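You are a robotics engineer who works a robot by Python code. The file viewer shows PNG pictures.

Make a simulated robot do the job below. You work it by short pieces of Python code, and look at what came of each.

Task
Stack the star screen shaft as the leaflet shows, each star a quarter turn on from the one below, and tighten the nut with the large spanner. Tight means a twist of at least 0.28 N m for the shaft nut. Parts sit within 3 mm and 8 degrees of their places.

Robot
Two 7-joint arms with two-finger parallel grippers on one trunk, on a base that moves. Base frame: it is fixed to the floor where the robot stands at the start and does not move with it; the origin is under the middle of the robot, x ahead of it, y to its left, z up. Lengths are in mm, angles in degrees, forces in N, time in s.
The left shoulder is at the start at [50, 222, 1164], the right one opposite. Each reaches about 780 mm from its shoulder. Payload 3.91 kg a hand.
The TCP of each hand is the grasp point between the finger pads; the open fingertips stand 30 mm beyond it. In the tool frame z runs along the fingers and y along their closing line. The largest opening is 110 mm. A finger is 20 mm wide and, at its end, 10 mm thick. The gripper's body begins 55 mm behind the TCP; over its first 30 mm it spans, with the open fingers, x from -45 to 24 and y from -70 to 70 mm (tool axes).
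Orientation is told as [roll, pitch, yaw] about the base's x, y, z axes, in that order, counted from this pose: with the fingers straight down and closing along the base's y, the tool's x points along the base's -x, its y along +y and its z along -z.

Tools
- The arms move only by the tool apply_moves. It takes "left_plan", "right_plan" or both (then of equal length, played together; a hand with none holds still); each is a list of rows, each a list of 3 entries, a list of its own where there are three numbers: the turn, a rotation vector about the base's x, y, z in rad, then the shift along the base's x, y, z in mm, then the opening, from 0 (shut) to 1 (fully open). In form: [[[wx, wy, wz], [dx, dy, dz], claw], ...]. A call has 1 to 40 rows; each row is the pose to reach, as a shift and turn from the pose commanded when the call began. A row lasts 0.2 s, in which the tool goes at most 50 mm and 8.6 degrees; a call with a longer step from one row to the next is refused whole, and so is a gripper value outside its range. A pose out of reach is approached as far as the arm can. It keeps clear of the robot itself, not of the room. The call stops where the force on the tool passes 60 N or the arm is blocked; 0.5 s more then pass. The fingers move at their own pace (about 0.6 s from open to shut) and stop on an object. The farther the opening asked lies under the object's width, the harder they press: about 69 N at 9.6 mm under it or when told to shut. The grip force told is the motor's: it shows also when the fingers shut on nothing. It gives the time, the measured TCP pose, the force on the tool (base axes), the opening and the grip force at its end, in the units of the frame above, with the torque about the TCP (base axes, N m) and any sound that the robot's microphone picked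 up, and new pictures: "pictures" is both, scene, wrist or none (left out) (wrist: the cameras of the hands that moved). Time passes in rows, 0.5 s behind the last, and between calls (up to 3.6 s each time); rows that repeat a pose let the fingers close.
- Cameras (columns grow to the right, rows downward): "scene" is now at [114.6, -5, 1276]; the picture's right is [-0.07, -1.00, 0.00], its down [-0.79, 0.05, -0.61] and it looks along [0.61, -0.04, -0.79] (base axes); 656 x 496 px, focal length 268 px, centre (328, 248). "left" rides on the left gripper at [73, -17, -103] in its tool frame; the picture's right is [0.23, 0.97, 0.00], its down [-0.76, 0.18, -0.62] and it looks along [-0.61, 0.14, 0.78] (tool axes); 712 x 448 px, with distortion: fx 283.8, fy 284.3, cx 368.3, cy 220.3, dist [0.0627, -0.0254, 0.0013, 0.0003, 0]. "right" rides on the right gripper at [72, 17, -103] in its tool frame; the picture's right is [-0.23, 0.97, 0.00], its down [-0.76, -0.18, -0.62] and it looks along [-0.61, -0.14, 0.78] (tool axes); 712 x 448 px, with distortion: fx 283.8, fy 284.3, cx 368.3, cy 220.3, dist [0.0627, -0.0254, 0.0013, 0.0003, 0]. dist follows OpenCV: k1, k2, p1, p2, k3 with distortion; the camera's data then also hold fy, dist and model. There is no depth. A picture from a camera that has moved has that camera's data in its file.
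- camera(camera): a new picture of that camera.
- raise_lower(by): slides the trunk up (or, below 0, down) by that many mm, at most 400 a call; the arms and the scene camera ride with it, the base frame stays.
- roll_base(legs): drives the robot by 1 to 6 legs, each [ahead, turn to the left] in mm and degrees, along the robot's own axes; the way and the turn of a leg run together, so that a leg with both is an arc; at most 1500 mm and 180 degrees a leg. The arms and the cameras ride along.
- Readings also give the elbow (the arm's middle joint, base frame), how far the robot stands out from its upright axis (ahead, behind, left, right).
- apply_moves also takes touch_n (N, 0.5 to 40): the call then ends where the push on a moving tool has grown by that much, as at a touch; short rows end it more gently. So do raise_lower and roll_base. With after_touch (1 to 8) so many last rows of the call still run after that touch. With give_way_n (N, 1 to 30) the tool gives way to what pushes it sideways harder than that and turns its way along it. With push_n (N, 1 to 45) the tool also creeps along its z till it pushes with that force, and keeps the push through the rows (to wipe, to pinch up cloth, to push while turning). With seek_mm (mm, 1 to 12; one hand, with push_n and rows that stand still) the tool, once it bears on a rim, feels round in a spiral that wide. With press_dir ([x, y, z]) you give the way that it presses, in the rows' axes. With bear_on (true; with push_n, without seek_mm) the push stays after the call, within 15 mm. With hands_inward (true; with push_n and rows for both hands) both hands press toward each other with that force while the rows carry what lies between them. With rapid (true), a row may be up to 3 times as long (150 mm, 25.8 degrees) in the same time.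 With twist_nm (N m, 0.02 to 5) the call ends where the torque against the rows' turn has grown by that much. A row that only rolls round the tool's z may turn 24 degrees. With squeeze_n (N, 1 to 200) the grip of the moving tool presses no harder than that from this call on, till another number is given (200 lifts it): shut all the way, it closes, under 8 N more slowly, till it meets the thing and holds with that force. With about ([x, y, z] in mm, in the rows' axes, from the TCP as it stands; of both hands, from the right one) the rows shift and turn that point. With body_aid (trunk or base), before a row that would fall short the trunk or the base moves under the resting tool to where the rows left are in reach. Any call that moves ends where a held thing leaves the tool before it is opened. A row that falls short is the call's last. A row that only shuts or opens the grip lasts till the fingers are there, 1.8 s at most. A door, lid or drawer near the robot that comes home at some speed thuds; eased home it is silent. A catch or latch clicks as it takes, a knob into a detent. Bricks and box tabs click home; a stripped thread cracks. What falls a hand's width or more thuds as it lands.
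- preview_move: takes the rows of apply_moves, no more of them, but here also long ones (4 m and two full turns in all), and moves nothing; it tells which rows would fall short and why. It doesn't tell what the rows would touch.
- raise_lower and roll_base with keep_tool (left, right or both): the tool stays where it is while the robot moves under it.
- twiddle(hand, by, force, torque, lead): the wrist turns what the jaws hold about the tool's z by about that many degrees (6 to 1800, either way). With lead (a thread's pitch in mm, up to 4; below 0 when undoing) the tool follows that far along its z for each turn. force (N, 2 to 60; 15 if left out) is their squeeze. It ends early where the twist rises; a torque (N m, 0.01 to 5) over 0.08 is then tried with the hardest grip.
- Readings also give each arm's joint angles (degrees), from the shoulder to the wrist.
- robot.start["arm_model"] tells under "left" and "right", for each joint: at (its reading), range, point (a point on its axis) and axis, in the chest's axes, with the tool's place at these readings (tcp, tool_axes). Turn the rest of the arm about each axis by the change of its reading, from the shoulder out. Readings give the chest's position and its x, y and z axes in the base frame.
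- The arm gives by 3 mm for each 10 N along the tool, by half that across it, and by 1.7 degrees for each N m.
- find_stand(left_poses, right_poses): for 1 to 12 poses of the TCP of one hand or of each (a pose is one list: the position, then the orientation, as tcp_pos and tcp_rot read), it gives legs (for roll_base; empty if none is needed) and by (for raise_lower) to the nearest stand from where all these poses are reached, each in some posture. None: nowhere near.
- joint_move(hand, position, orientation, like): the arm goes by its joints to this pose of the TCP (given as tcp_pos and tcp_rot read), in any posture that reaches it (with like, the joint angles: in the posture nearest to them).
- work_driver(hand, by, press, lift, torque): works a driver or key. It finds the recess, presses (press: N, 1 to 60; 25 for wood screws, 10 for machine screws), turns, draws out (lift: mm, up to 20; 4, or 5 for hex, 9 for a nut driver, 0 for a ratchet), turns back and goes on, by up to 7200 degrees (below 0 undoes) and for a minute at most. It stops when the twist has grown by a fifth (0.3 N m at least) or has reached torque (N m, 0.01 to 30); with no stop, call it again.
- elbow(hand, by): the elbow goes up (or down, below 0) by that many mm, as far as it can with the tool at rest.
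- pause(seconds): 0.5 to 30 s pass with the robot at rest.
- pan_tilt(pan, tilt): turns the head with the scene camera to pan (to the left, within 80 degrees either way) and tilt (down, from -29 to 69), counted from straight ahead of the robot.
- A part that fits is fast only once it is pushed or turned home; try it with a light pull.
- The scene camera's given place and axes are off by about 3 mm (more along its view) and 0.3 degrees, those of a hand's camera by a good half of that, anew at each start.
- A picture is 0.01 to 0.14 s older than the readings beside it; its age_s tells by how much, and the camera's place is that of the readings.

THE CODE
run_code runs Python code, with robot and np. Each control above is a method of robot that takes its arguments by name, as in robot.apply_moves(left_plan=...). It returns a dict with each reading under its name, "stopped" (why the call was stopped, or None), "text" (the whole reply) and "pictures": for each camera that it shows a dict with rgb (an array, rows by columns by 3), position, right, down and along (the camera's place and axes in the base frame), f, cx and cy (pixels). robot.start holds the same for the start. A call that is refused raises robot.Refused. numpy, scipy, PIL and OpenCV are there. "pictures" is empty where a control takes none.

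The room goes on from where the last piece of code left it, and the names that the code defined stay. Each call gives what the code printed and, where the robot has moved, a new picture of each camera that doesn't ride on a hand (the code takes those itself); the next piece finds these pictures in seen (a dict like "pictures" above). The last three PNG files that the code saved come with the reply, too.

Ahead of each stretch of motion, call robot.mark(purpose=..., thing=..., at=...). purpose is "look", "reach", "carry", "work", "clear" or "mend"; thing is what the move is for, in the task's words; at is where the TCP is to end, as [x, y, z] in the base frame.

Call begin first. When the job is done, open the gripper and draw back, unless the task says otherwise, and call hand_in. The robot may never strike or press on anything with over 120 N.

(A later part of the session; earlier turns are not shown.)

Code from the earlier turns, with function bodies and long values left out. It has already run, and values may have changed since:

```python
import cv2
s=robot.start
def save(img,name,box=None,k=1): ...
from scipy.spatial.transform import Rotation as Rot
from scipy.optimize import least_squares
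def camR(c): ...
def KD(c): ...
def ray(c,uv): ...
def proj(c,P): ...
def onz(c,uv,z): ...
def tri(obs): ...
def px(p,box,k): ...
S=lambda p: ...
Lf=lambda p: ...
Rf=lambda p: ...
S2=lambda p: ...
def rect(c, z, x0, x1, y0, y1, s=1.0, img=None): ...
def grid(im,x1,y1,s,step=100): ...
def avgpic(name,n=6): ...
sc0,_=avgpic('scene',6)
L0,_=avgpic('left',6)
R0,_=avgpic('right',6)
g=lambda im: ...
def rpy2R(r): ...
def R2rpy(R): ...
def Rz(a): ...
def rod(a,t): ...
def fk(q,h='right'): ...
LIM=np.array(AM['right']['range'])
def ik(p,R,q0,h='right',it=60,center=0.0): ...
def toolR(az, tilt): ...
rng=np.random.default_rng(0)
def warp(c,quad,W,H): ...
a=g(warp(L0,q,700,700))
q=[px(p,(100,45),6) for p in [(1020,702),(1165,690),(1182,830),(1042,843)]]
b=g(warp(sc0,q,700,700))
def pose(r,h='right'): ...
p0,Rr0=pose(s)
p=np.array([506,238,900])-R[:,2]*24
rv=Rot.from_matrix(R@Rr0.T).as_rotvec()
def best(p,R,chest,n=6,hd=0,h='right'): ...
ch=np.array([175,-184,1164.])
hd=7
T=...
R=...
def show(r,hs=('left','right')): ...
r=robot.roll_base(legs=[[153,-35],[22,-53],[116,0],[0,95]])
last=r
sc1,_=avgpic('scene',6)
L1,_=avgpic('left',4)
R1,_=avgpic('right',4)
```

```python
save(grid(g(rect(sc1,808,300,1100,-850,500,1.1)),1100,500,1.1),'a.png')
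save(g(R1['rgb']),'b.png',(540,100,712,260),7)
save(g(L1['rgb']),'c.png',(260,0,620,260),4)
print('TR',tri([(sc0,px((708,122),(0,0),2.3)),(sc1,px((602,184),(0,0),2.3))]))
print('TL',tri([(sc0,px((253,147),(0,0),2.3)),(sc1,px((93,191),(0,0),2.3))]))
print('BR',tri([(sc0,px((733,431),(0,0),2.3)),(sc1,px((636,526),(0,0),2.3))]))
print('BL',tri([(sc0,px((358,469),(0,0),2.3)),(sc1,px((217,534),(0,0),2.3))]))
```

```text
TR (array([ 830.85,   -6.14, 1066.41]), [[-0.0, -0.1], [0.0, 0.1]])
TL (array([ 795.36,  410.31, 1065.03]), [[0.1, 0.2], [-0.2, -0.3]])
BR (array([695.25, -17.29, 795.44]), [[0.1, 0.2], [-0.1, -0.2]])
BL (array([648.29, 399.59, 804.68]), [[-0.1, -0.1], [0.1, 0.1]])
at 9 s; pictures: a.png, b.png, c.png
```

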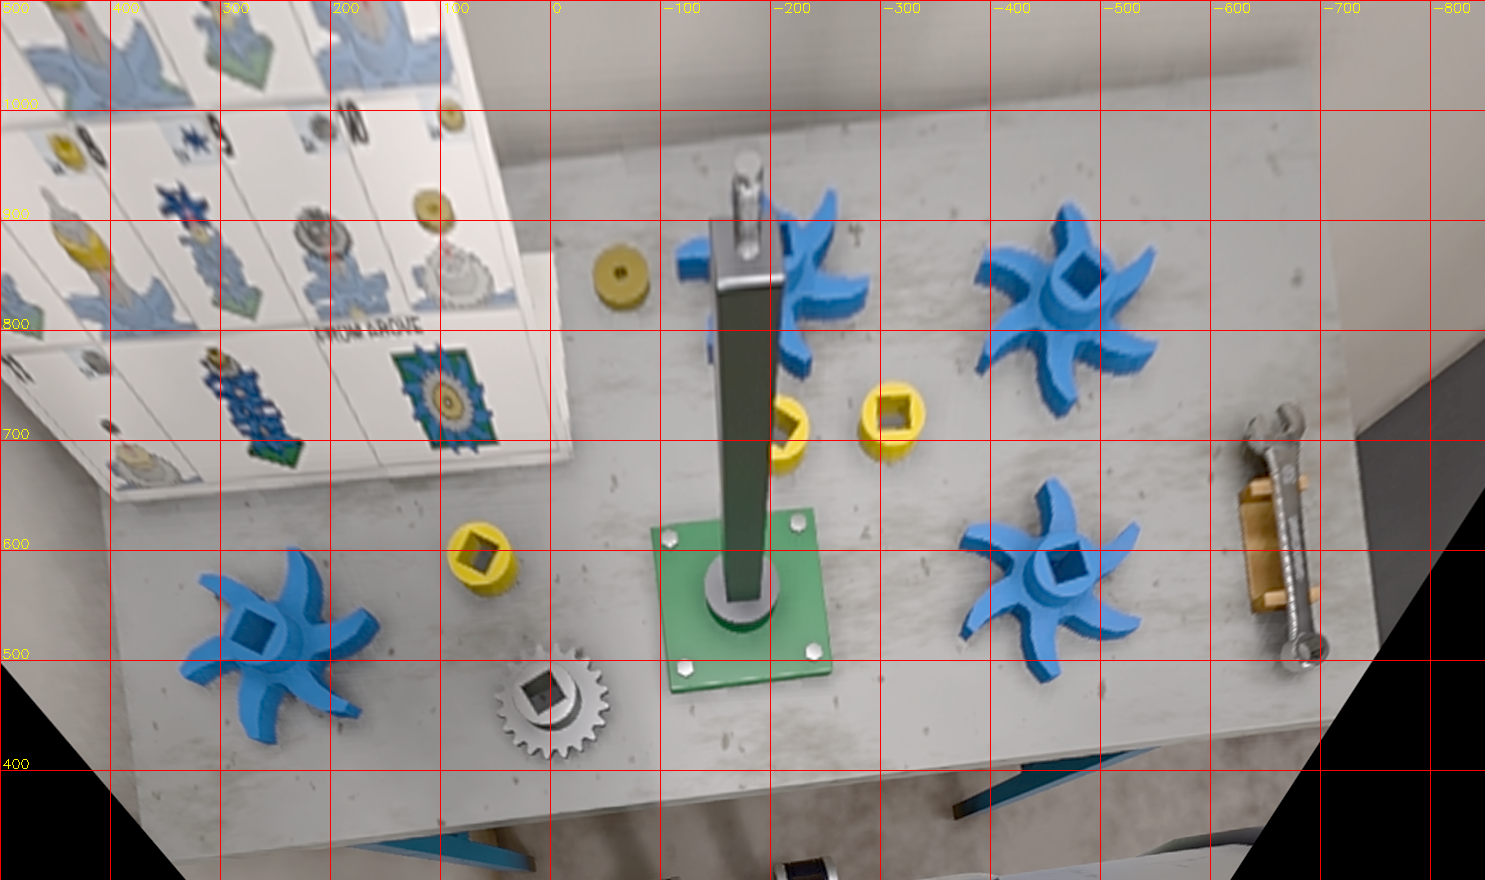

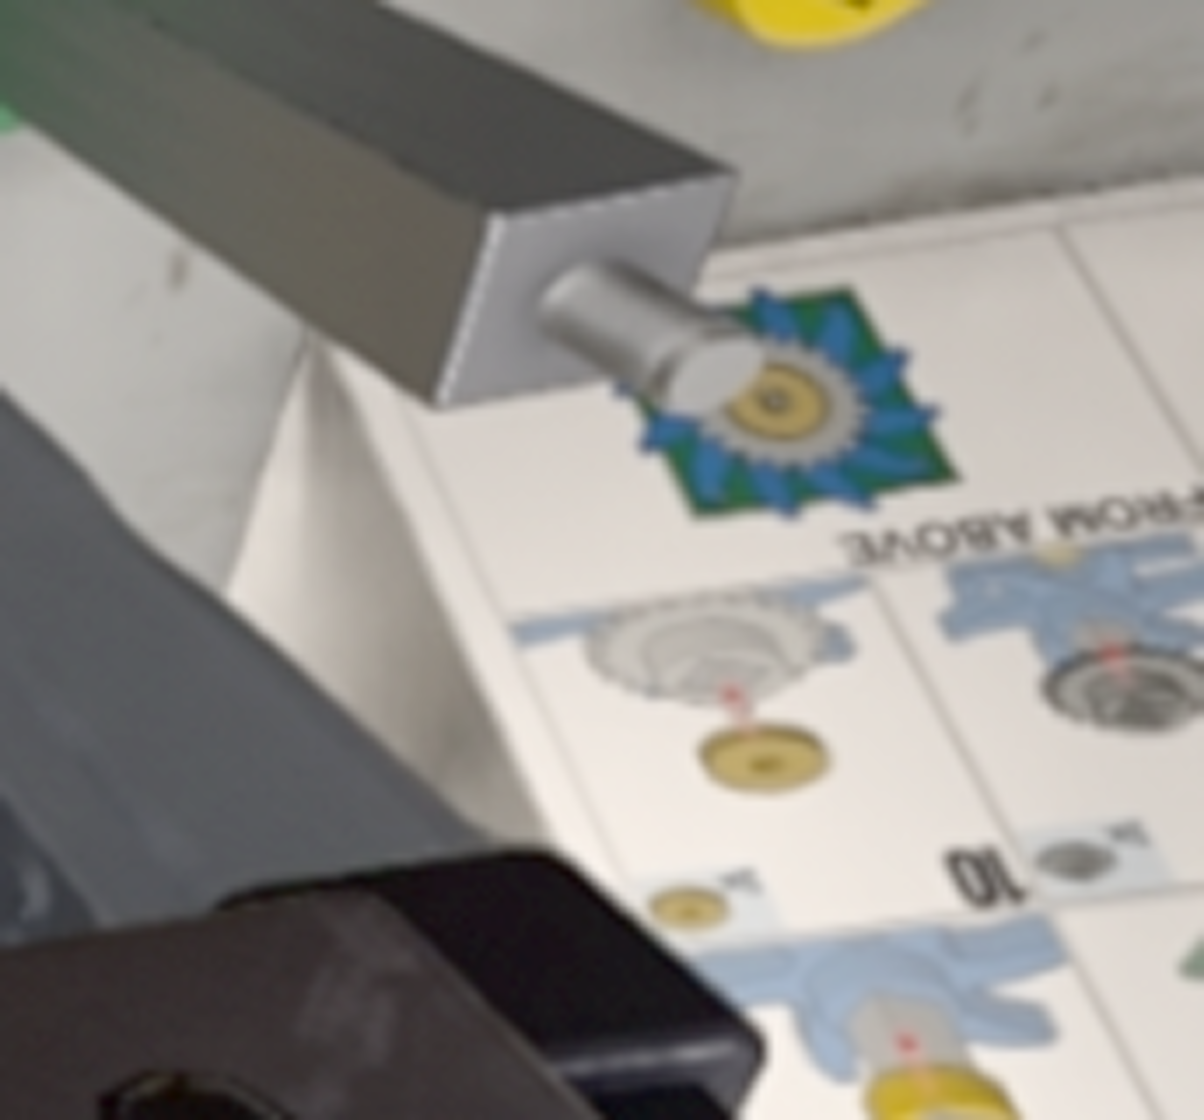

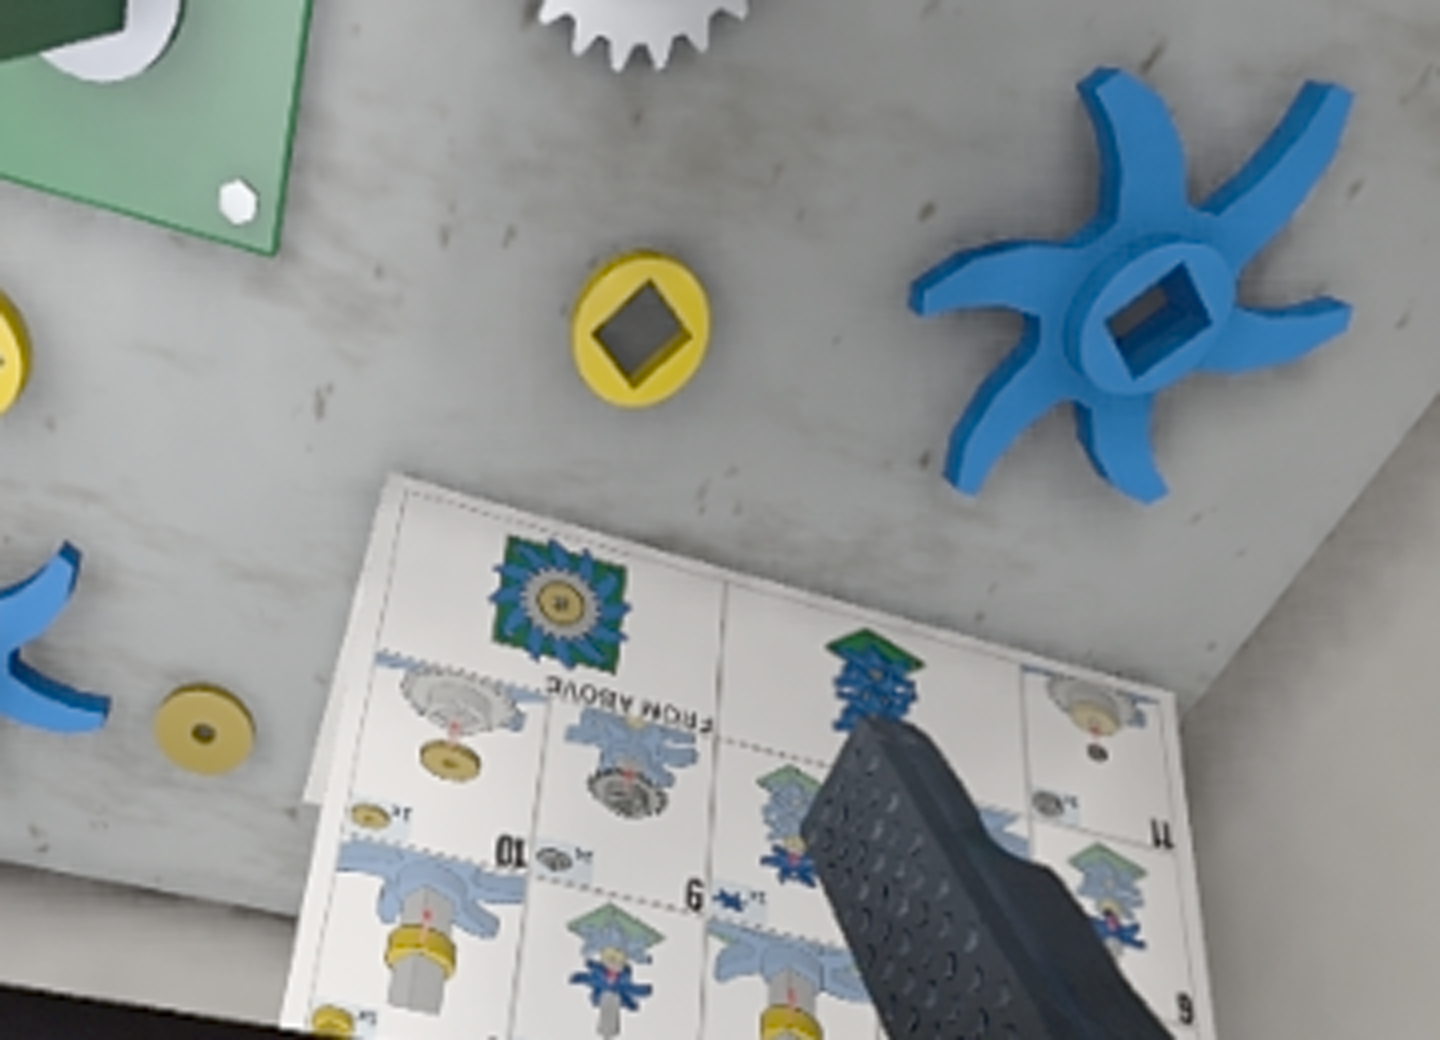

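```python
save(np.hstack([cv2.resize(g(sc1['rgb'])[215:340,530:645],None,fx=7,fy=7,interpolation=cv2.INTER_CUBIC),cv2.resize(g(R1['rgb'])[62:187,180:285],None,fx=7,fy=7,interpolation=cv2.INTER_CUBIC)]),'a.png')
save(sc1['rgb'],'b.png',(260,140,540,260),5)
save(L1['rgb'],'c.png',(0,0,340,230),4.4)
```

```text
at 9 s; pictures: a.png, b.png, c.png
```

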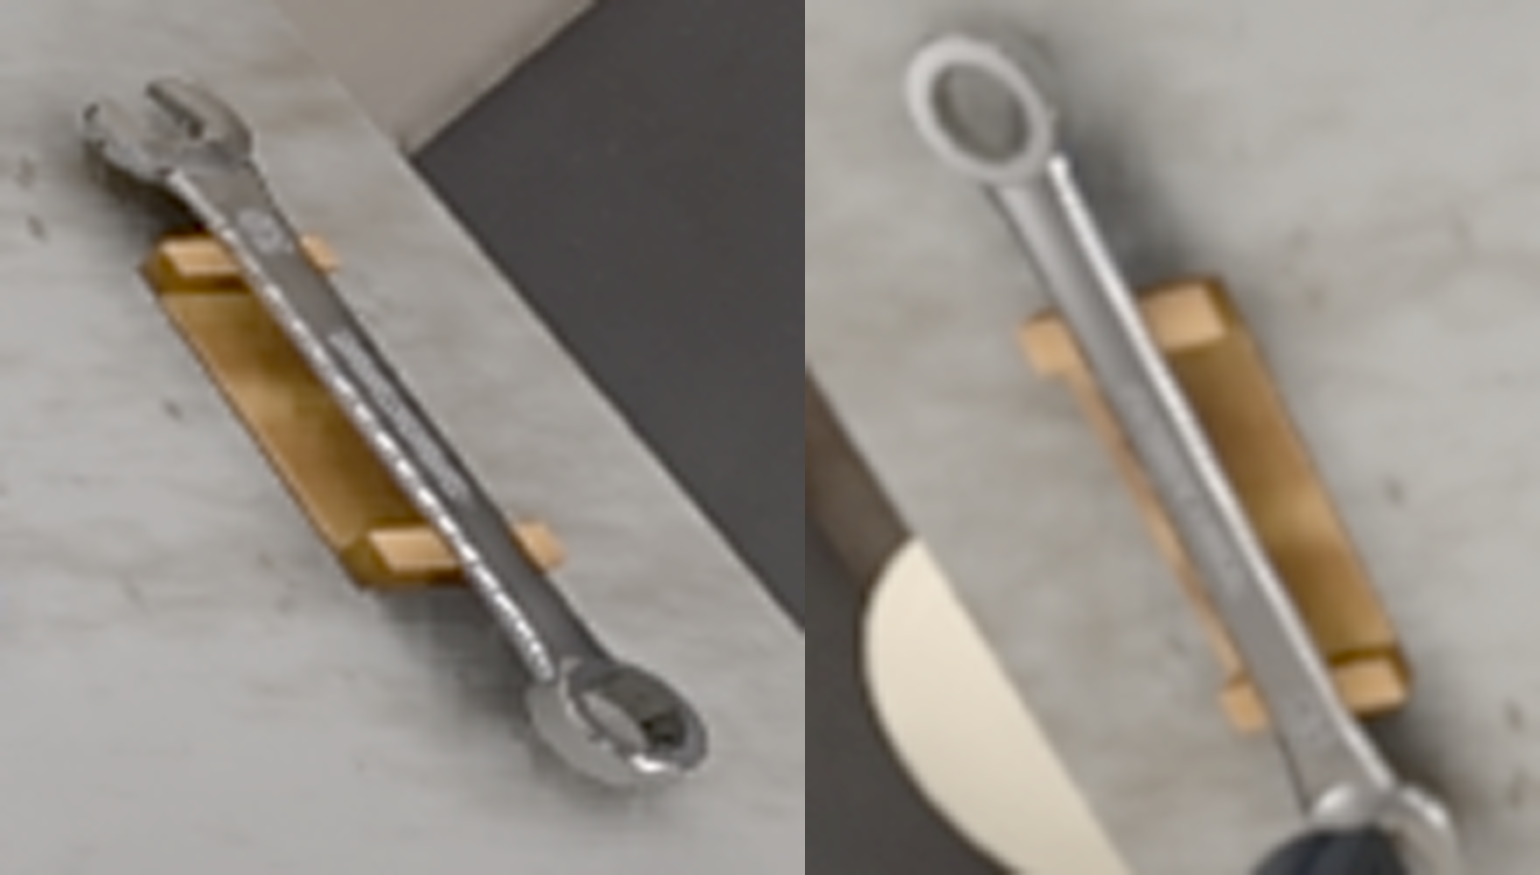

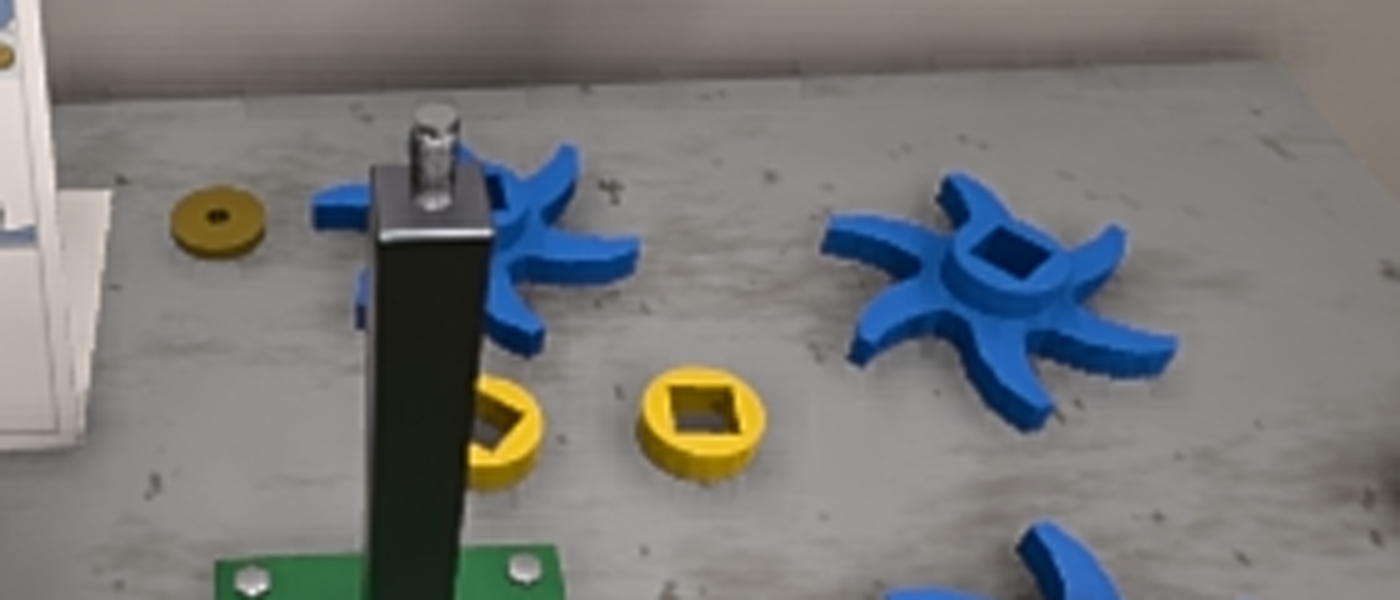

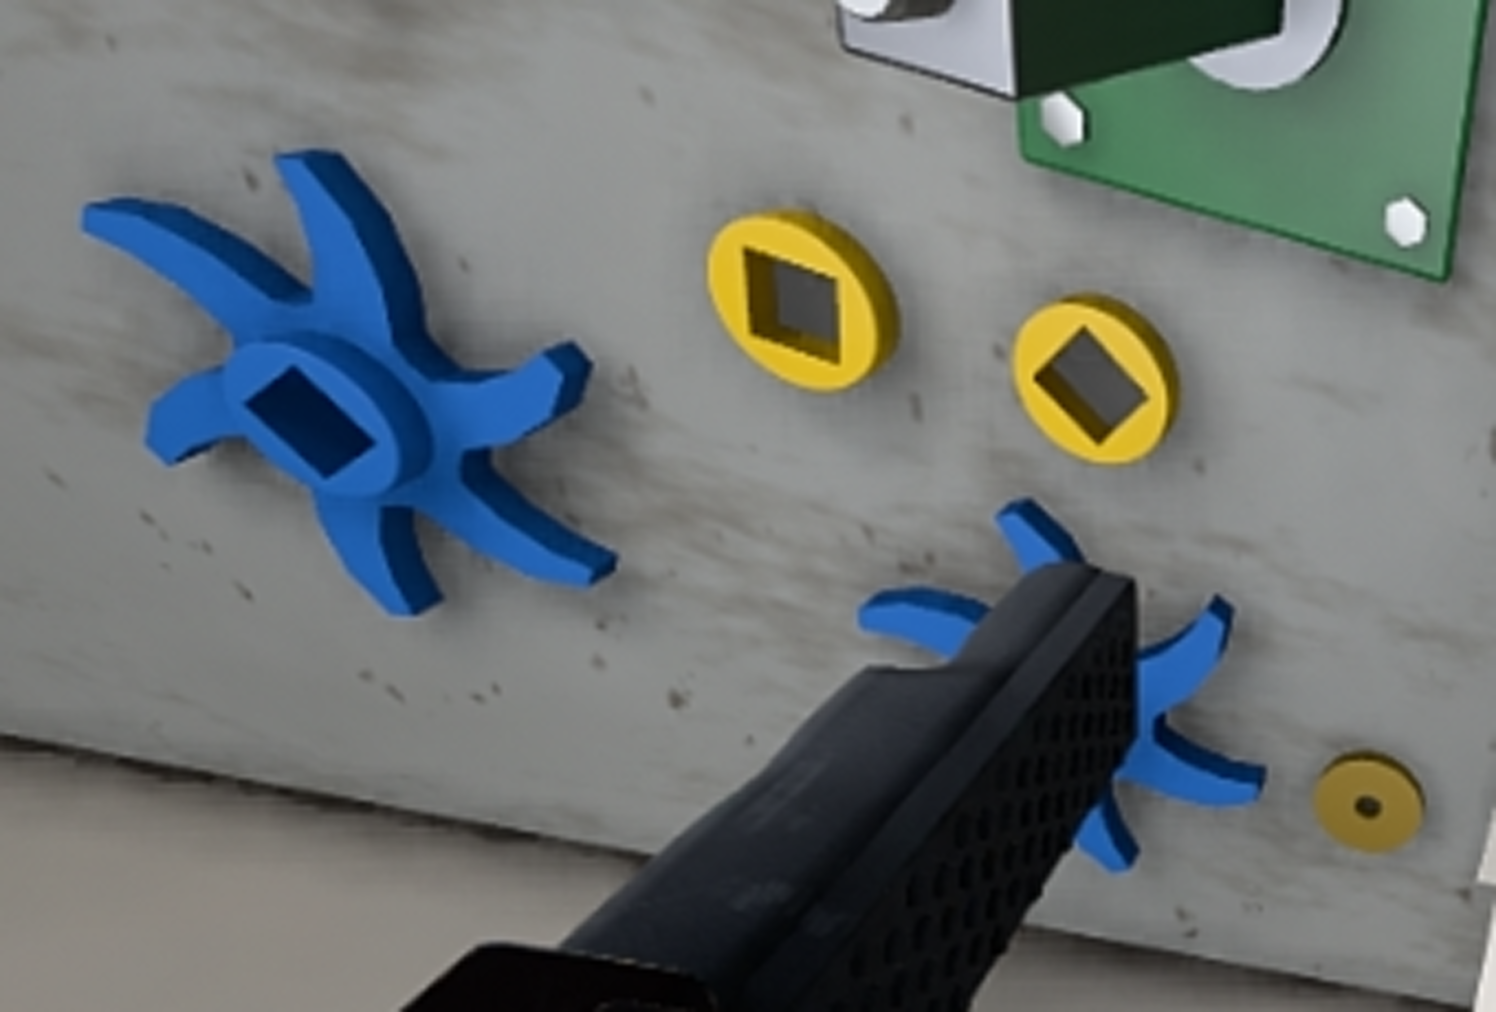

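```python
cands=[(885,-275),(420,-160),(458,-493),(655,-55),(880,-5),(850,-675)]
rows=[np.hstack([rect(c,808,x-40,x+40,y-40,y+40,3) for x,y in cands]) for c in (sc1,R1,sc0,L0)]
im=np.vstack(rows).astype(float);im=np.clip((im-40)*1.8,0,255).astype(np.uint8)
save(im,'a.png')
save(grid(rect(R1,808,300,1100,-850,500,1.1),1100,500,1.1),'b.png')
save(np.clip((sc1['rgb'].astype(float)-30)*1.7,0,255).astype(np.uint8),'c.png',(0,200,330,410),4.5)
```

```text
at 9 s; pictures: a.png, b.png, c.png
```

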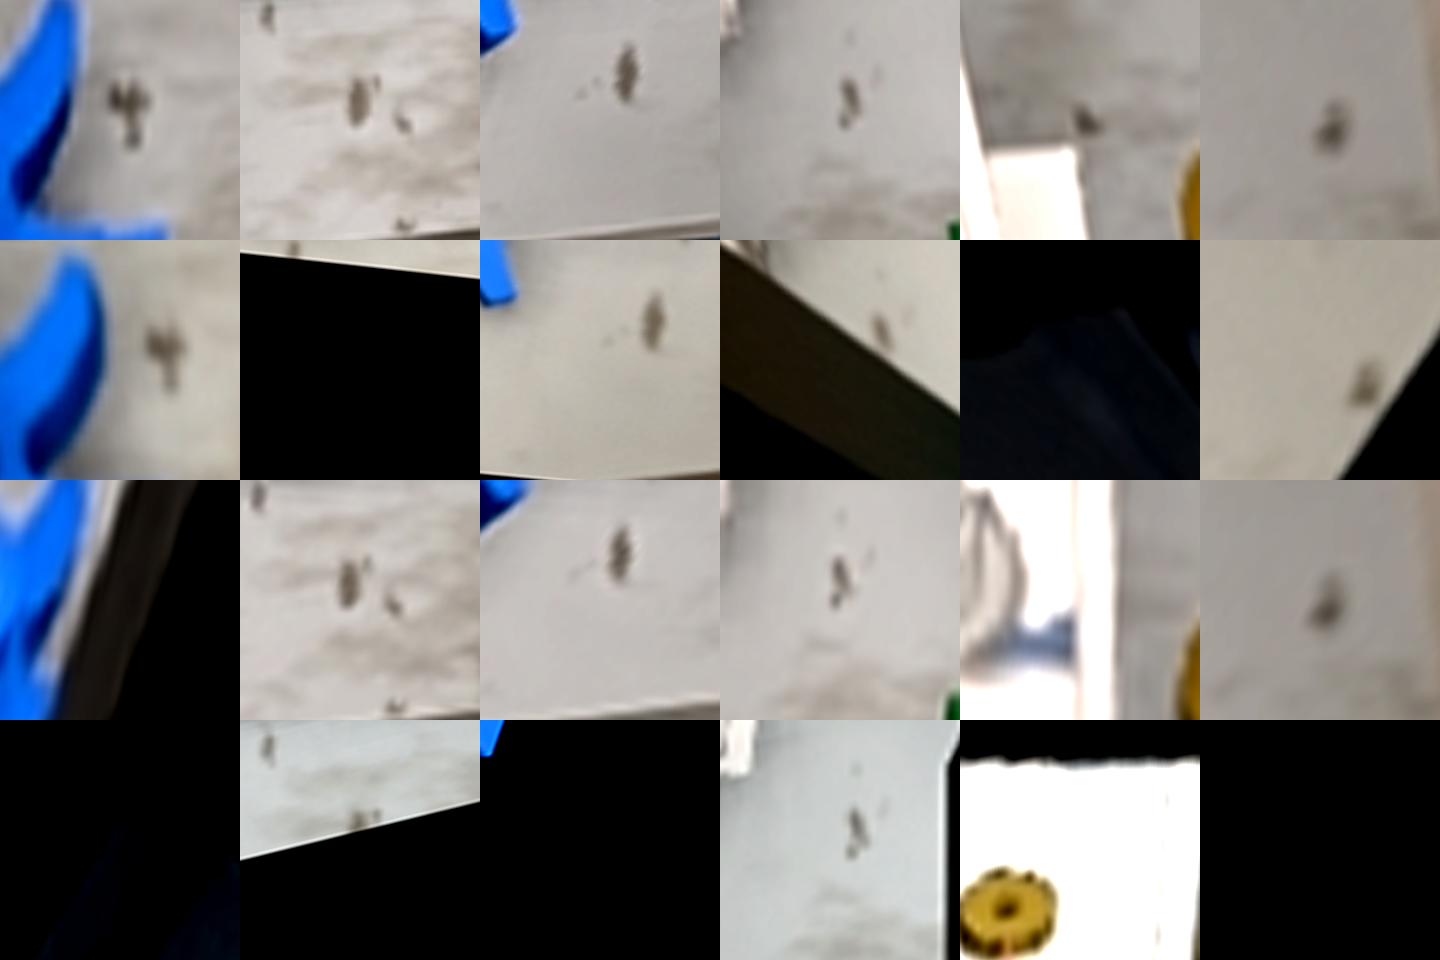

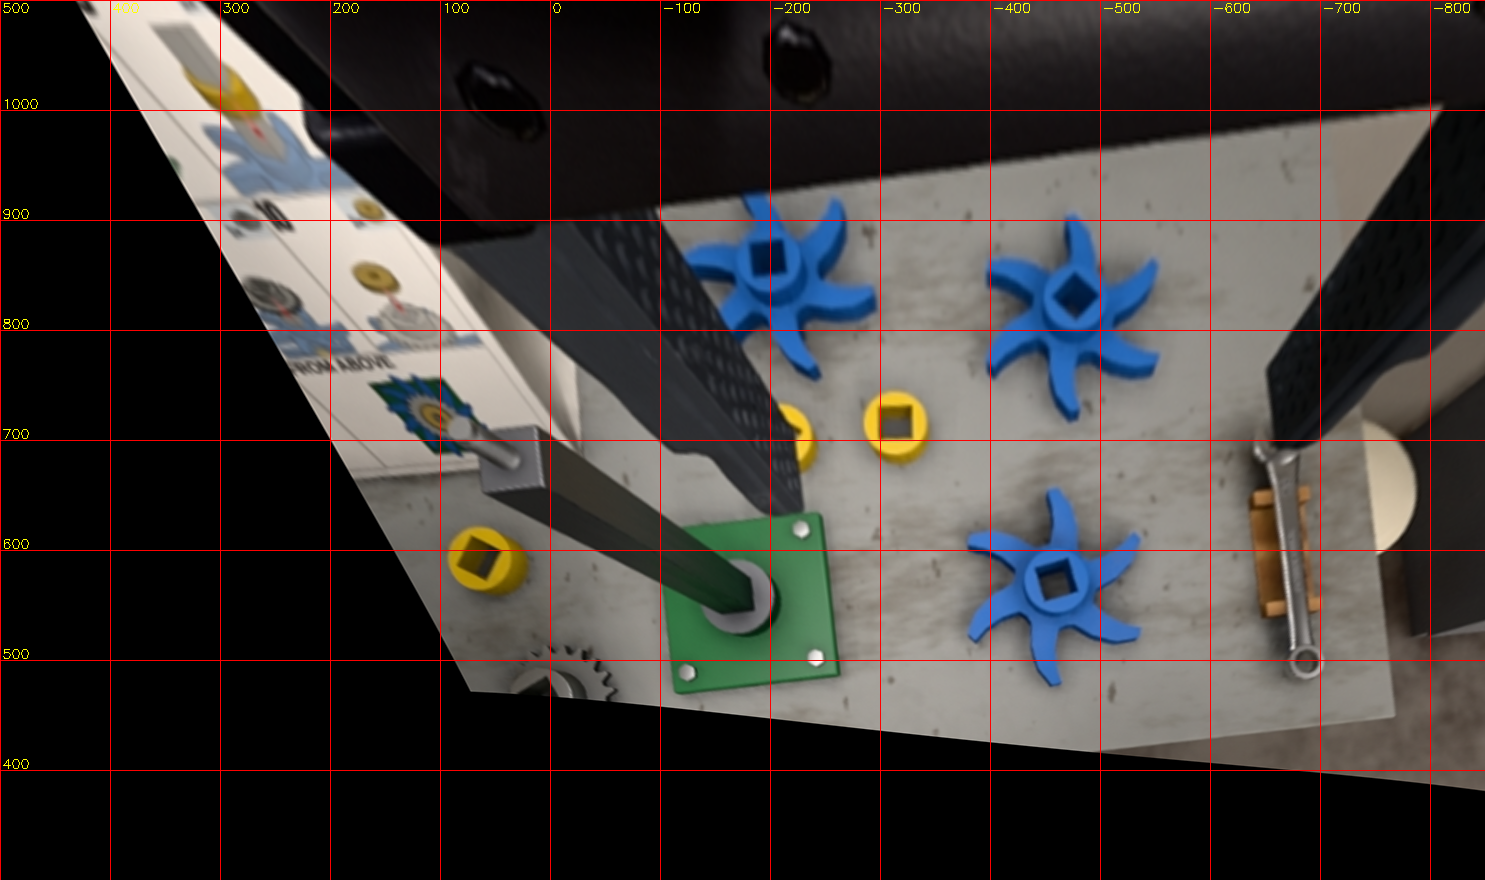

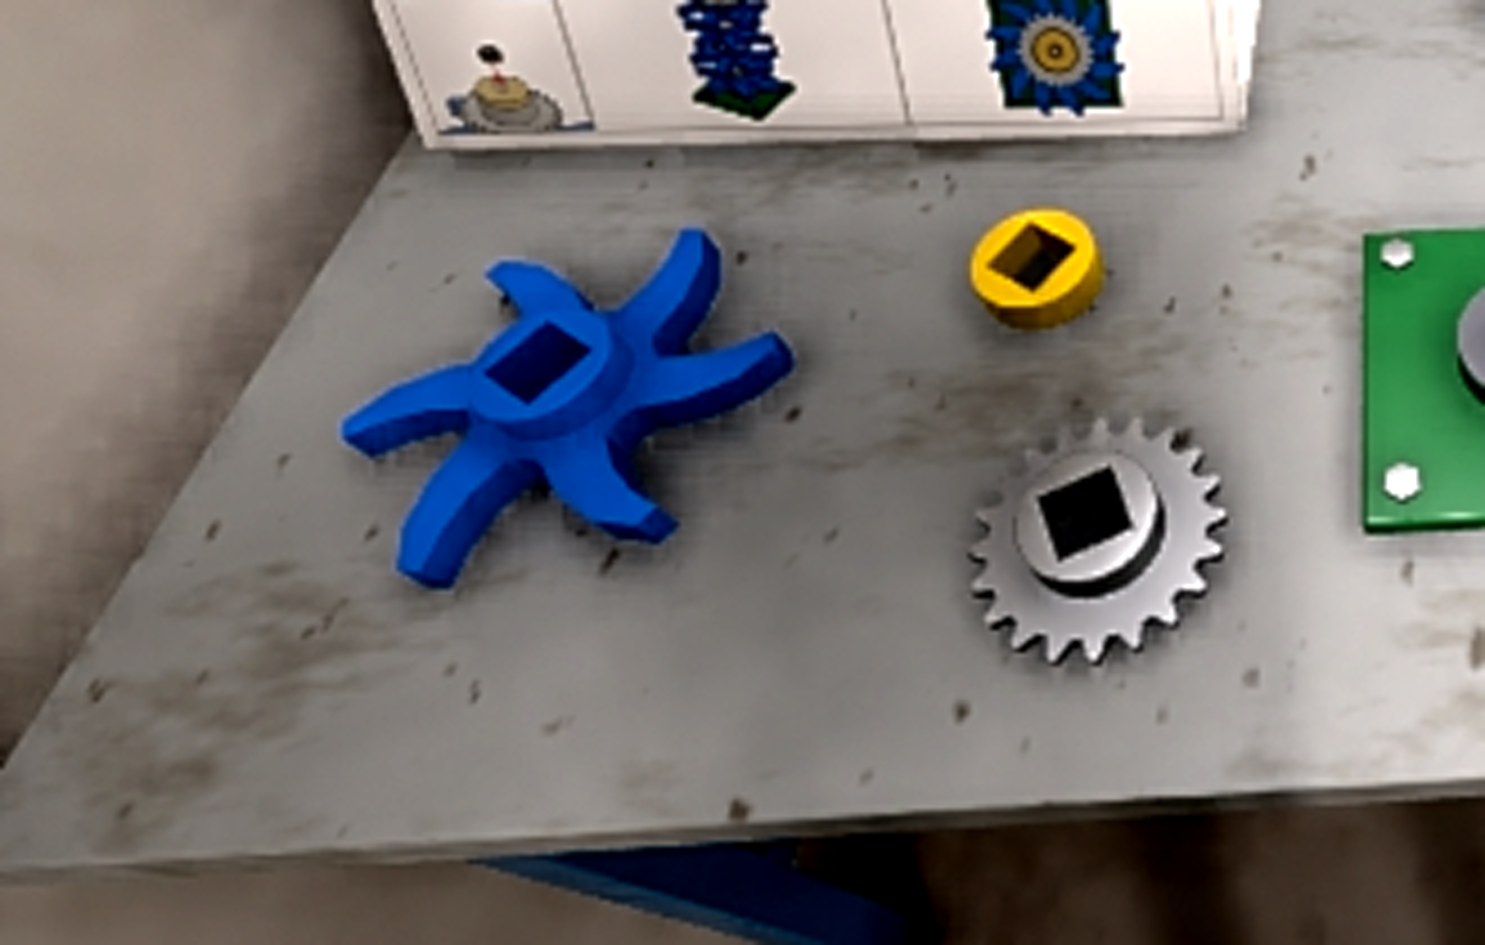

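```python
from scipy import ndimage as ndi
views=[sc0,L0,R0,sc1,L1,R1]
X0,X1,Y0,Y1=300,1050,-800,450
def hp(im):
    gr=np.log(im.astype(np.float32).mean(2)+5);return cv2.GaussianBlur(gr,(0,0),1.3)-cv2.GaussianBlur(gr,(0,0),6)
def tablemask(im):
    f=im.astype(float);m=f.mean(2);return (m>70)&(m<190)&((f.max(2)-f.min(2))<.2*m)
RC=[rect(c,806,X0,X1,Y0,Y1) for c in views];H=[hp(a) for a in RC]
M=[ndi.binary_erosion(tablemask(a),iterations=20) for a in RC]
def subpk(cc):
    j,i=np.unravel_index(cc.argmax(),cc.shape)
    if j in(0,cc.shape[0]-1) or i in(0,cc.shape[1]-1): return None
    f=lambda a,b,c:.5*(a-c)/(a-2*b+c)
    return j+f(*cc[j-1:j+2,i]),i+f(*cc[j,i-1:i+2]),cc[j,i]
ref=3
mn=(H[ref]==ndi.minimum_filter(H[ref],25))&(H[ref]<-.04)&M[ref]
tracks=[]
for j,i in zip(*np.nonzero(mn)):
    if min(j,i)<40 or j>X1-X0-40 or i>Y1-Y0-40: continue
    x,y=X1-j-.5,Y1-i-.5
    u=Rz(-7)@np.array([x-315,y-370,0])
    if not(15<u[0]<580 and -1120<u[1]<-15) or (x>630 and y>-30): continue
    tr=[]
    for k in range(6):
        if not M[k][j,i]: continue
        o=subpk(cv2.matchTemplate(H[k][j-34:j+35,i-34:i+35],H[ref][j-14:j+15,i-14:i+15],cv2.TM_CCOEFF_NORMED))
        if o and o[2]>.82: tr.append((k,proj(views[k],[x-(o[0]-20),y-(o[1]-20),806])[0]))
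    if len(tr)>=3: tracks.append(([x,y],tr))
print(len(tracks),[sum(k==kk for _,t in tracks for kk,_ in t) for k in range(6)])
def adj(c,m,v=None):
    # m: mount error (rot deg, shift mm in camera axes, dcx,dcy,df); v: reading noise in base axes
    d=dict(c);R=camR(c);p=np.array(c['position'])+R@m[3:6];R=R@Rot.from_rotvec(np.radians(m[:3])).as_matrix()
    if v is not None: R=Rot.from_rotvec(np.radians(v[:3])).as_matrix()@R;p=p+v[3:]
    d.update(position=p,right=R[:,0],down=R[:,1],along=R[:,2],cx=c['cx']+m[6],cy=c['cy']+m[7],f=c['f']+m[8],fy=c.get('fy',c['f'])+m[8]);return d
NM=['scene','left','right']
# shaft corners: near right, near left, far left, far right
sh_obs=[(0,0,px((679,194),(310,85),6)),(0,1,px((580,202),(310,85),6)),(0,2,px((545,155),(310,85),6)),
(1,0,px((357,690),(0,0),5)),(1,1,px((509,705),(0,0),5)),(1,2,px((572,834),(0,0),5)),
(3,0,px((494,236),(260,140),5)),(3,1,px((377,239),(260,140),5)),(3,2,px((370,167),(260,140),5)),
(5,0,px((492,214),(540,100),7)),(5,1,px((738,170),(540,100),7)),(5,3,px((436,409),(540,100),7)),
(4,2,px((1018,100),(0,0),4.4)),(4,3,px((842,50),(0,0),4.4))]
CS=np.array([[-1,-1,0],[-1,1,0],[1,1,0],[1,-1,0.]])
def res(x):
    m=x[:27].reshape(3,9);v=x[27:63].reshape(6,6);zt=x[63];sh=x[64:69];P=x[69:].reshape(-1,2)
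    cs=[adj(c,m[NM.index(c['name'])],v[k]) for k,c in enumerate(views)]
    o=[]
    for k in range(6):
        idx=[(n,uv) for n,(_,t) in enumerate(tracks) for kk,uv in t if kk==k]
        o.append((proj(cs[k],[[*P[n],zt] for n,_ in idx])-np.array([u for _,u in idx])).ravel()/.25)
    C=sh[:3]+CS@Rz(sh[3]).T*sh[4]/2
    o+= [(proj(cs[k],C[i])[0]-uv)/.4 for k,i,uv in sh_obs]
    o.append((m/np.array([[.3]*3+[3,3,5,1,1,1],[.2]*3+[2,2,3,1,1,1],[.2]*3+[2,2,3,1,1,1]])).ravel())
    o.append((v/np.array([.07]*3+[.7]*3)).ravel())
    return np.concatenate(o)
x0=np.r_[np.zeros(63),806,545,-175,1060,7,28,np.ravel([p for p,_ in tracks])]
so=least_squares(res,x0,loss='soft_l1',f_scale=2,max_nfev=25)
x=so.x;sd=np.sqrt(np.diag(np.linalg.inv(so.jac.T@so.jac)))
print(x[:27].reshape(3,9));print(sd[:27].reshape(3,9));print(x[27:63].reshape(6,6));print(x[63:69],sd[63:69],np.median(np.abs(so.fun)))
MT={n:x[:27].reshape(3,9)[i].copy() for i,n in enumerate(NM)}
cv_=[adj(c,MT[c['name']],x[27:63].reshape(6,6)[k]) for k,c in enumerate(views)]
ZT=x[63];SH=x[64:69].copy();TP=x[69:].reshape(-1,2).copy()
```

```text
96 [86, 40, 50, 96, 38, 51]
[[-0.03  0.13  0.37  2.51  0.91 -1.02 -0.55 -0.84 -0.26]
 [-0.06  0.02 -0.09 -0.09  0.67  1.02 -0.15 -0.49  0.17]
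 [ 0.08 -0.07 -0.05  0.69 -0.23 -0.57 -0.41 -0.4  -0.13]]
[[0.12 0.09 0.1  1.5  1.52 2.33 0.5  0.67 0.7 ]
 [0.11 0.09 0.1  1.4  1.37 2.06 0.54 0.62 0.66]
 [0.11 0.09 0.1  1.57 1.42 2.12 0.58 0.62 0.66]]
[[ 0.01 -0.   -0.02  0.13  0.14 -0.2 ]
 [-0.03 -0.01 -0.01  0.15 -0.3  -0.43]
 [-0.01  0.   -0.03 -0.44  0.    0.7 ]
 [-0.    0.   -0.   -0.15 -0.29  0.19]
 [ 0.02  0.    0.02 -0.09  0.3   0.43]
 [ 0.    0.01  0.03  0.4   0.14 -0.69]]
[ 799.25  550.88 -178.65 1057.52    6.75   28.58] [2.42 1.68 1.48 1.95 0.39 0.19] 0.17584684707821907
at 9 s; pictures: none, as the robot has not moved
```

```python
def res2(x):
    m=x[:27].reshape(3,9)
    return np.r_[res(x),((m[:,6:]-[-.5,-.5,0])/.1).ravel()]
so=least_squares(res2,x,loss='soft_l1',f_scale=2,max_nfev=15);x=so.x
print(x[:27].reshape(3,9),x[63:69])
MT={n:x[:27].reshape(3,9)[i].copy() for i,n in enumerate(NM)}
cv_=[adj(c,MT[c['name']],x[27:63].reshape(6,6)[k]) for k,c in enumerate(views)]
ZT=x[63];SH=x[64:69].copy();TP=x[69:].reshape(-1,2).copy()
def sq(c,yaw,a,n=8,m=.75):
    P=[];N=[]
    for k in range(4):
        Rk=Rz(yaw+90*k)
        for t in np.linspace(-m,m,n): P.append(np.array(c)+Rk@[a/2,t*a/2,0]);N.append(Rk@[0,1,0])
    return np.array(P),np.array(N)   # points, tangents
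def circ(c,r,n=40):
    t=np.arange(n)*2*np.pi/n
    return np.array(c)+r*np.c_[np.cos(t),np.sin(t),0*t],np.c_[-np.sin(t),np.cos(t),0*t]
def edges(c,P,T,w=3,pol=0):
    uv=proj(c,P);t=proj(c,P+.1*T)-uv;t/=np.linalg.norm(t,axis=1)[:,None];n=np.c_[-t[:,1],t[:,0]]  # outward for ccw seen from above
    ss=np.arange(-w-1,w+1.01,.1);Q=uv[:,None]+ss[None,:,None]*n[:,None]
    if 'flt' not in c: c['flt']=cv2.GaussianBlur(c['rgb'].astype(np.float32),(0,0),.6)
    I=0
    for o in(-1,0,1):
        QQ=Q+o*t[:,None]
        I=I+np.stack([ndi.map_coordinates(c['flt'][...,k],[QQ[...,1],QQ[...,0]],order=1,mode='nearest') for k in range(3)],-1)/3
    G=ndi.gaussian_filter1d(I,5,axis=1,order=1)*10
    mag=np.linalg.norm(G,axis=2) if pol==0 else pol*G.sum(2)/1.73
    mag=mag[:,10:-10];k=mag.argmax(1);ok=(k>0)&(k<mag.shape[1]-1)
    Hh,W=c['rgb'].shape[:2];ok&=(uv[:,0]>3)&(uv[:,0]<W-4)&(uv[:,1]>3)&(uv[:,1]<Hh-4)
    return uv+ss[10:-10][k][:,None]*n,n,np.where(ok,mag.max(1),0)
def fit(cams,model,x0,sig,ws=(4,2.5,1.5),thr=4,xp=None):
    x=np.array(x0,float);xp=x.copy() if xp is None else np.array(xp,float);sig=np.array(sig,float)
    for w in ws:
        E=[[edges(c,m[0],m[1],w,m[2] if len(m)>2 else 0) for m in model(x,c)] for c in cams]
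        def rs(x):
            o=[]
            for c,Ec in zip(cams,E):
                for m,(q,n,gm) in zip(model(x,c),Ec):
                    o.append((((proj(c,m[0])-q)*n).sum(1)*np.minimum(1,gm/15))[gm>thr]/.3)
            o=np.concatenate(o);o=np.sign(o)*np.sqrt(np.log1p(o*o))
            return np.r_[o,(x-xp)/sig]
        so=least_squares(rs,x,diff_step=None);x=so.x
    f=so.fun[:-len(x)]
    return x,dict(n=len(f),med=round(float(np.median(np.abs(f))*.3),2),E=E)
def overlay(c,ms,size=480,pad=12,E=None,gam=True):
    uv=np.vstack([proj(c,m[0]) for m in ms]);ce=(uv.min(0)+uv.max(0))/2;hw=(uv.max(0)-uv.min(0)).max()/2+pad
    k=size/(2*hw);A=np.array([[k,0,size/2-k*ce[0]],[0,k,size/2-k*ce[1]]])
    im=cv2.warpAffine(g(c['rgb']) if gam else c['rgb'],A,(size,size),flags=cv2.INTER_CUBIC)
    for p in uv: cv2.circle(im,tuple(np.round((A@[*p,1])*16).astype(int).tolist()),22,(255,0,0),-1,cv2.LINE_AA,4)
    return im
def hubm(x,c): return [sq(x[:3],x[3],x[4])+(1,),circ(x[:3],x[5])]
init={'A':([(3,(278,646)),(1,None),(4,None),(0,None)],834,-27),'B':([(3,(1115,632)),(5,None),(2,None),(0,None)],834,106.5),'C':([(3,(1062,439)),(5,None),(4,None),(1,None)],834,41),
'D':([(0,(868,325)),(5,None)],834,2.5),'s1':([(3,(528,592)),(1,None),(4,None),(0,None),(5,None)],820,-27),'s2':([(3,(922,511)),(2,None),(4,None),(0,None),(5,None)],820,1.5),'s3':([(4,(498*1.15,176*1.15)),(2,None)],820,57),'sp':([(3,(554,722)),(0,None),(1,None),(2,None)],822,30)}
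PT={};ims=[]
for n,(vs,z,yaw) in init.items():
    p=onz(cv_[vs[0][0]],px(vs[0][1],(0,0),2.3),z)[0]
    xx,inf=fit([cv_[k] for k,_ in vs],hubm,[*p,yaw,29,27.5],[10,10,10,10,2,2])
    PT[n]=xx;print(n,xx,inf['n'],inf['med']);ims.append(overlay(cv_[vs[1][0]],hubm(xx,0),360,6))
save(np.vstack([np.hstack(ims[:4]),np.hstack(ims[4:])]),'a.png')
def platem(x,c): return [sq(x[:3],x[3],x[4],14,.9)]
xx,inf=fit([cv_[k] for k in(0,1,2,3,5)],platem,[551,-178.6,806,6.8,150],[5,5,5,3,5]);print('plate',xx,inf['med'])
def colm(x,c): return [circ(x[:3],x[3])]
xx,inf=fit([cv_[k] for k in(0,1,2,3,5)],colm,[551,-178.6,822,32],[5,5,5,3]);print('collar',xx,inf['med'])
save(np.hstack([overlay(cv_[k],colm(xx,0),360) for k in (1,3,5)]),'b.png')
```

```text
[[-0.06  0.13  0.38  2.28  1.06 -1.5  -0.5  -0.54 -0.02]
 [-0.08  0.03 -0.08 -0.41  0.69  1.26 -0.46 -0.52  0.01]
 [ 0.09 -0.07 -0.04  0.84 -0.24 -0.75 -0.52 -0.5  -0.  ]] [ 799.52  550.9  -178.42 1057.7     6.72   28.58]
A [510.93 239.71 835.27 -26.49  30.26  27.61] 276 0.17
B [ 563.92 -456.4   835.27  106.48   29.82   27.66] 277 0.11
C [ 808.06 -472.5   835.01   46.64   30.37   27.69] 275 0.16
D [ 840.22 -208.12  835.38    6.92   29.62   27.79] 130 0.16
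s1 [587.63  54.6  819.13 -26.65  30.17  27.72] 360 0.1
s2 [ 708.36 -314.5   819.11    1.34   30.15   27.81] 349 0.1
s3 [ 696.51 -211.8   819.51   57.19   30.19   27.75] 144 0.09
sp [461.59  -4.68 825.06  30.58  29.89  27.66] 265 0.18
plate [ 551.38 -178.54  806.48    6.44  152.86] 0.22
collar [ 551.13 -178.67  829.25   32.05] 0.1
at 9 s; pictures: a.png, b.png
```

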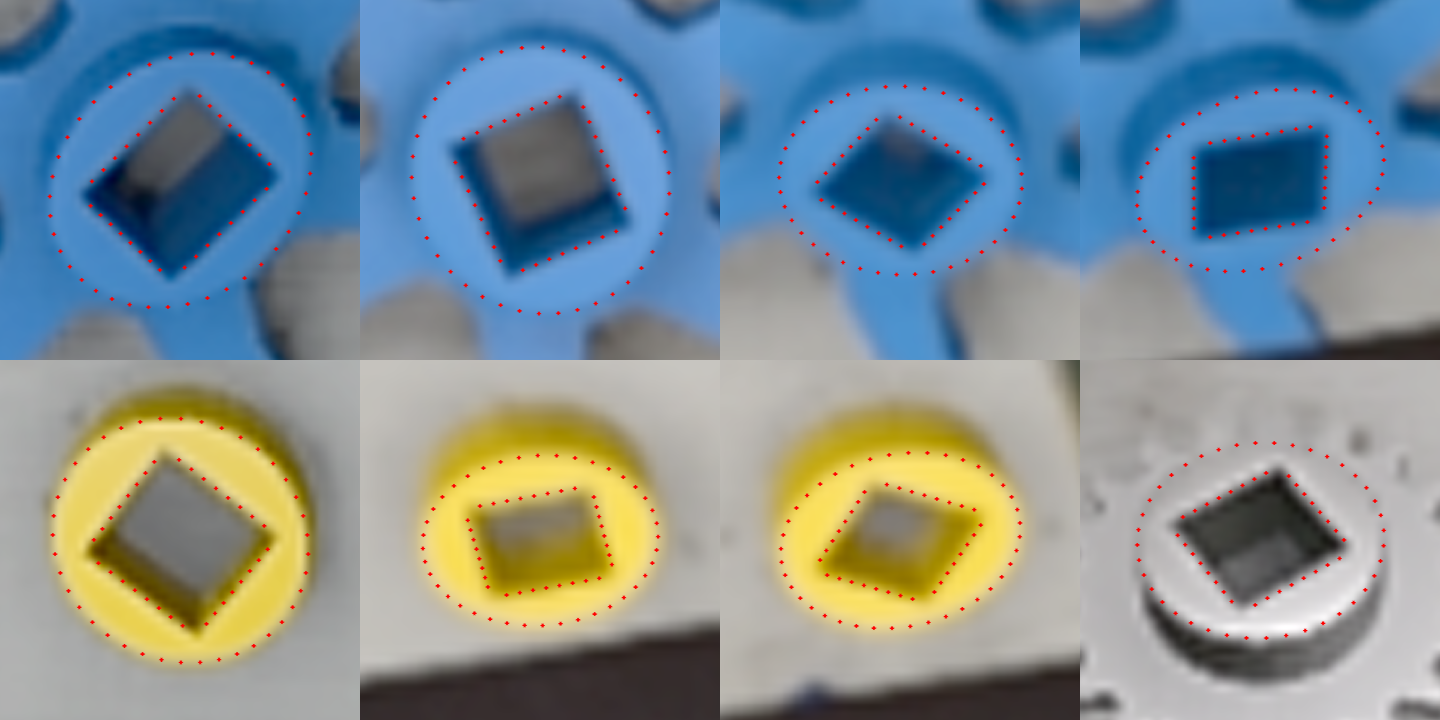

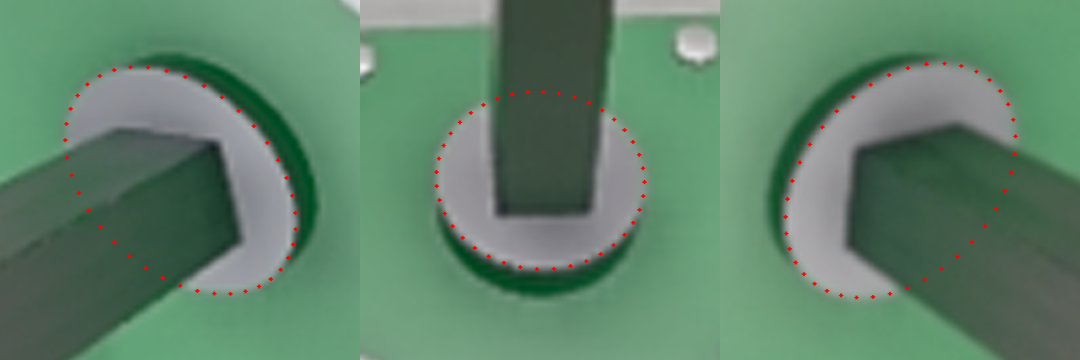

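```python
from scipy.spatial.transform import Slerp
CMD={h:list(pose(last,h))+[1.0] for h in('left','right')}
for h in CMD: CMD[h][1]=rpy2R([0,0,7.47])
LOG=[]
GP=np.array([0,0,24.])
def gp(P,az,tilt,o=None,G=GP):
    R=toolR(az,tilt);return [np.array(P,float)-R@G,R,o]
def path(h,wps,v=42,w=7.5,blend=.8,ease=True):
    W=[CMD[h]]
    for p,R,o in wps: W.append([np.array(p,float),R,W[-1][2] if o is None else o])
    d=[max(np.linalg.norm(b[0]-a[0])/v,np.degrees(Rot.from_matrix(b[1]@a[1].T).magnitude())/w,1e-3) for a,b in zip(W,W[1:])]
    T=np.r_[0,np.cumsum(d)];n=int(np.ceil(T[-1]+(1 if ease and T[-1]>1 else 0)))
    st=np.ones(n)
    if ease and n>2: st[0]=st[-1]=.5
    ts=np.cumsum(st)/st.sum()*T[-1];sl=Slerp(T,Rot.from_matrix([a[1] for a in W]));out=[]
    for t in ts:
        t=min(t,T[-1]);b=min(blend,t,T[-1]-t);tt=np.clip(t+np.linspace(-b,b,7),0,T[-1])
        out.append([np.array([np.interp(tt,T,[a[0][k] for a in W]).mean() for k in range(3)]),sl(tt).mean().as_matrix(),float(np.interp(t,T,[a[2] for a in W]))])
    return out
def torows(h,ps): return [[Rot.from_matrix(R@CMD[h][1].T).as_rotvec().tolist(),(p-CMD[h][0]).tolist(),float(np.clip(o,0,1))] for p,R,o in ps]
def prev(h,ps):
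    if len(ps)>40: ps=ps[::-2][::-1]
    return robot.preview_move(**{h+'_plan':torows(h,ps)})['text']
def run(plans,**kw):
    global last
    n=max(len(p) for p in plans.values());plans={h:list(p)+[p[-1]]*(n-len(p)) for h,p in plans.items()}
    r=robot.apply_moves(**{h+'_plan':torows(h,p) for h,p in plans.items()},**kw);last=r
    for h,p in plans.items():
        CMD[h]=list(p[-1]);pm,Rm=pose(r,h);e=pm-CMD[h][0];er=np.degrees(Rot.from_matrix(Rm@CMD[h][1].T).as_rotvec())
        LOG.append((h,list(CMD[h]),r));print(h,'rows',n,'err',e,er)
        if r['stopped'] or np.linalg.norm(e)>5: CMD[h]=[pm,Rm,p[-1][2]];print('  cmd reset to the reading')
    show(r,plans.keys());return r
def pic(n,k=3):
    c,_=avgpic(n,k);d=adj(c,MT[n]);d['raw']=c;return d
TILT=54
B=PT['B'];azB=106.5
ps=path('right',[gp(B[:3]+[0,0,55],azB,TILT,.75)])
print(len(ps),prev('right',ps))
```

```text
14 every row is in reach
at 9 s; pictures: scene
```

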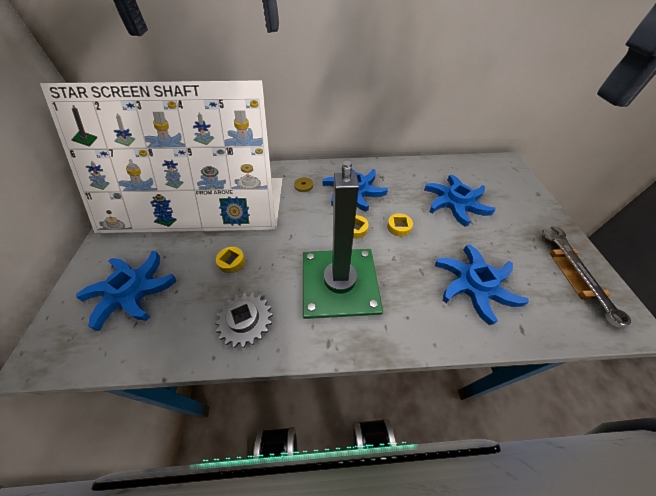

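```python
robot.mark(purpose='reach',thing='first star',at=gp(B[:3]-[0,0,6],azB,TILT)[0].tolist())
r=run({'right':ps})
R2=pic('right');S2_=pic('scene')
xx,inf=fit([R2],hubm,B,[5,5,5,3,.5,.05],ws=(6,3,2));print(xx,B,inf['med'])
save(g(R2['rgb']),'a.png',k=2);save(g(S2_['rgb']),'b.png',(400,130,656,370),5);save(overlay(R2,hubm(xx,0)),'c.png')
```

```text
right rows 14 err [ 0.26 -1.38 -0.28] [-0.14 -0.23  0.06]
t 12.5 stopped: None | base [158.6, -177.2, 7.5] chest [159.3, -178.4, 1163.0]
right [569.7, -476.4, 904.1] [0.3, 53.8, -73.2] F [0.3, -0.1, 0.0] T [0.0, 0.02, -0.02] w 81.9 0.0 q [-62.7, 114.9, 18.8, 83.2, -9.9, 70.9, -129.6] el [396.6, -641.2, 1207.7]
   right joints allow a turn about the tool's z of : [330.0, -40.0]
[ 564.2  -454.34  833.66  106.78   30.58   27.65] [ 563.92 -456.4   835.27  106.48   29.82   27.66] 0.15
at 12 s; pictures: scene, a.png, b.png, c.png
```

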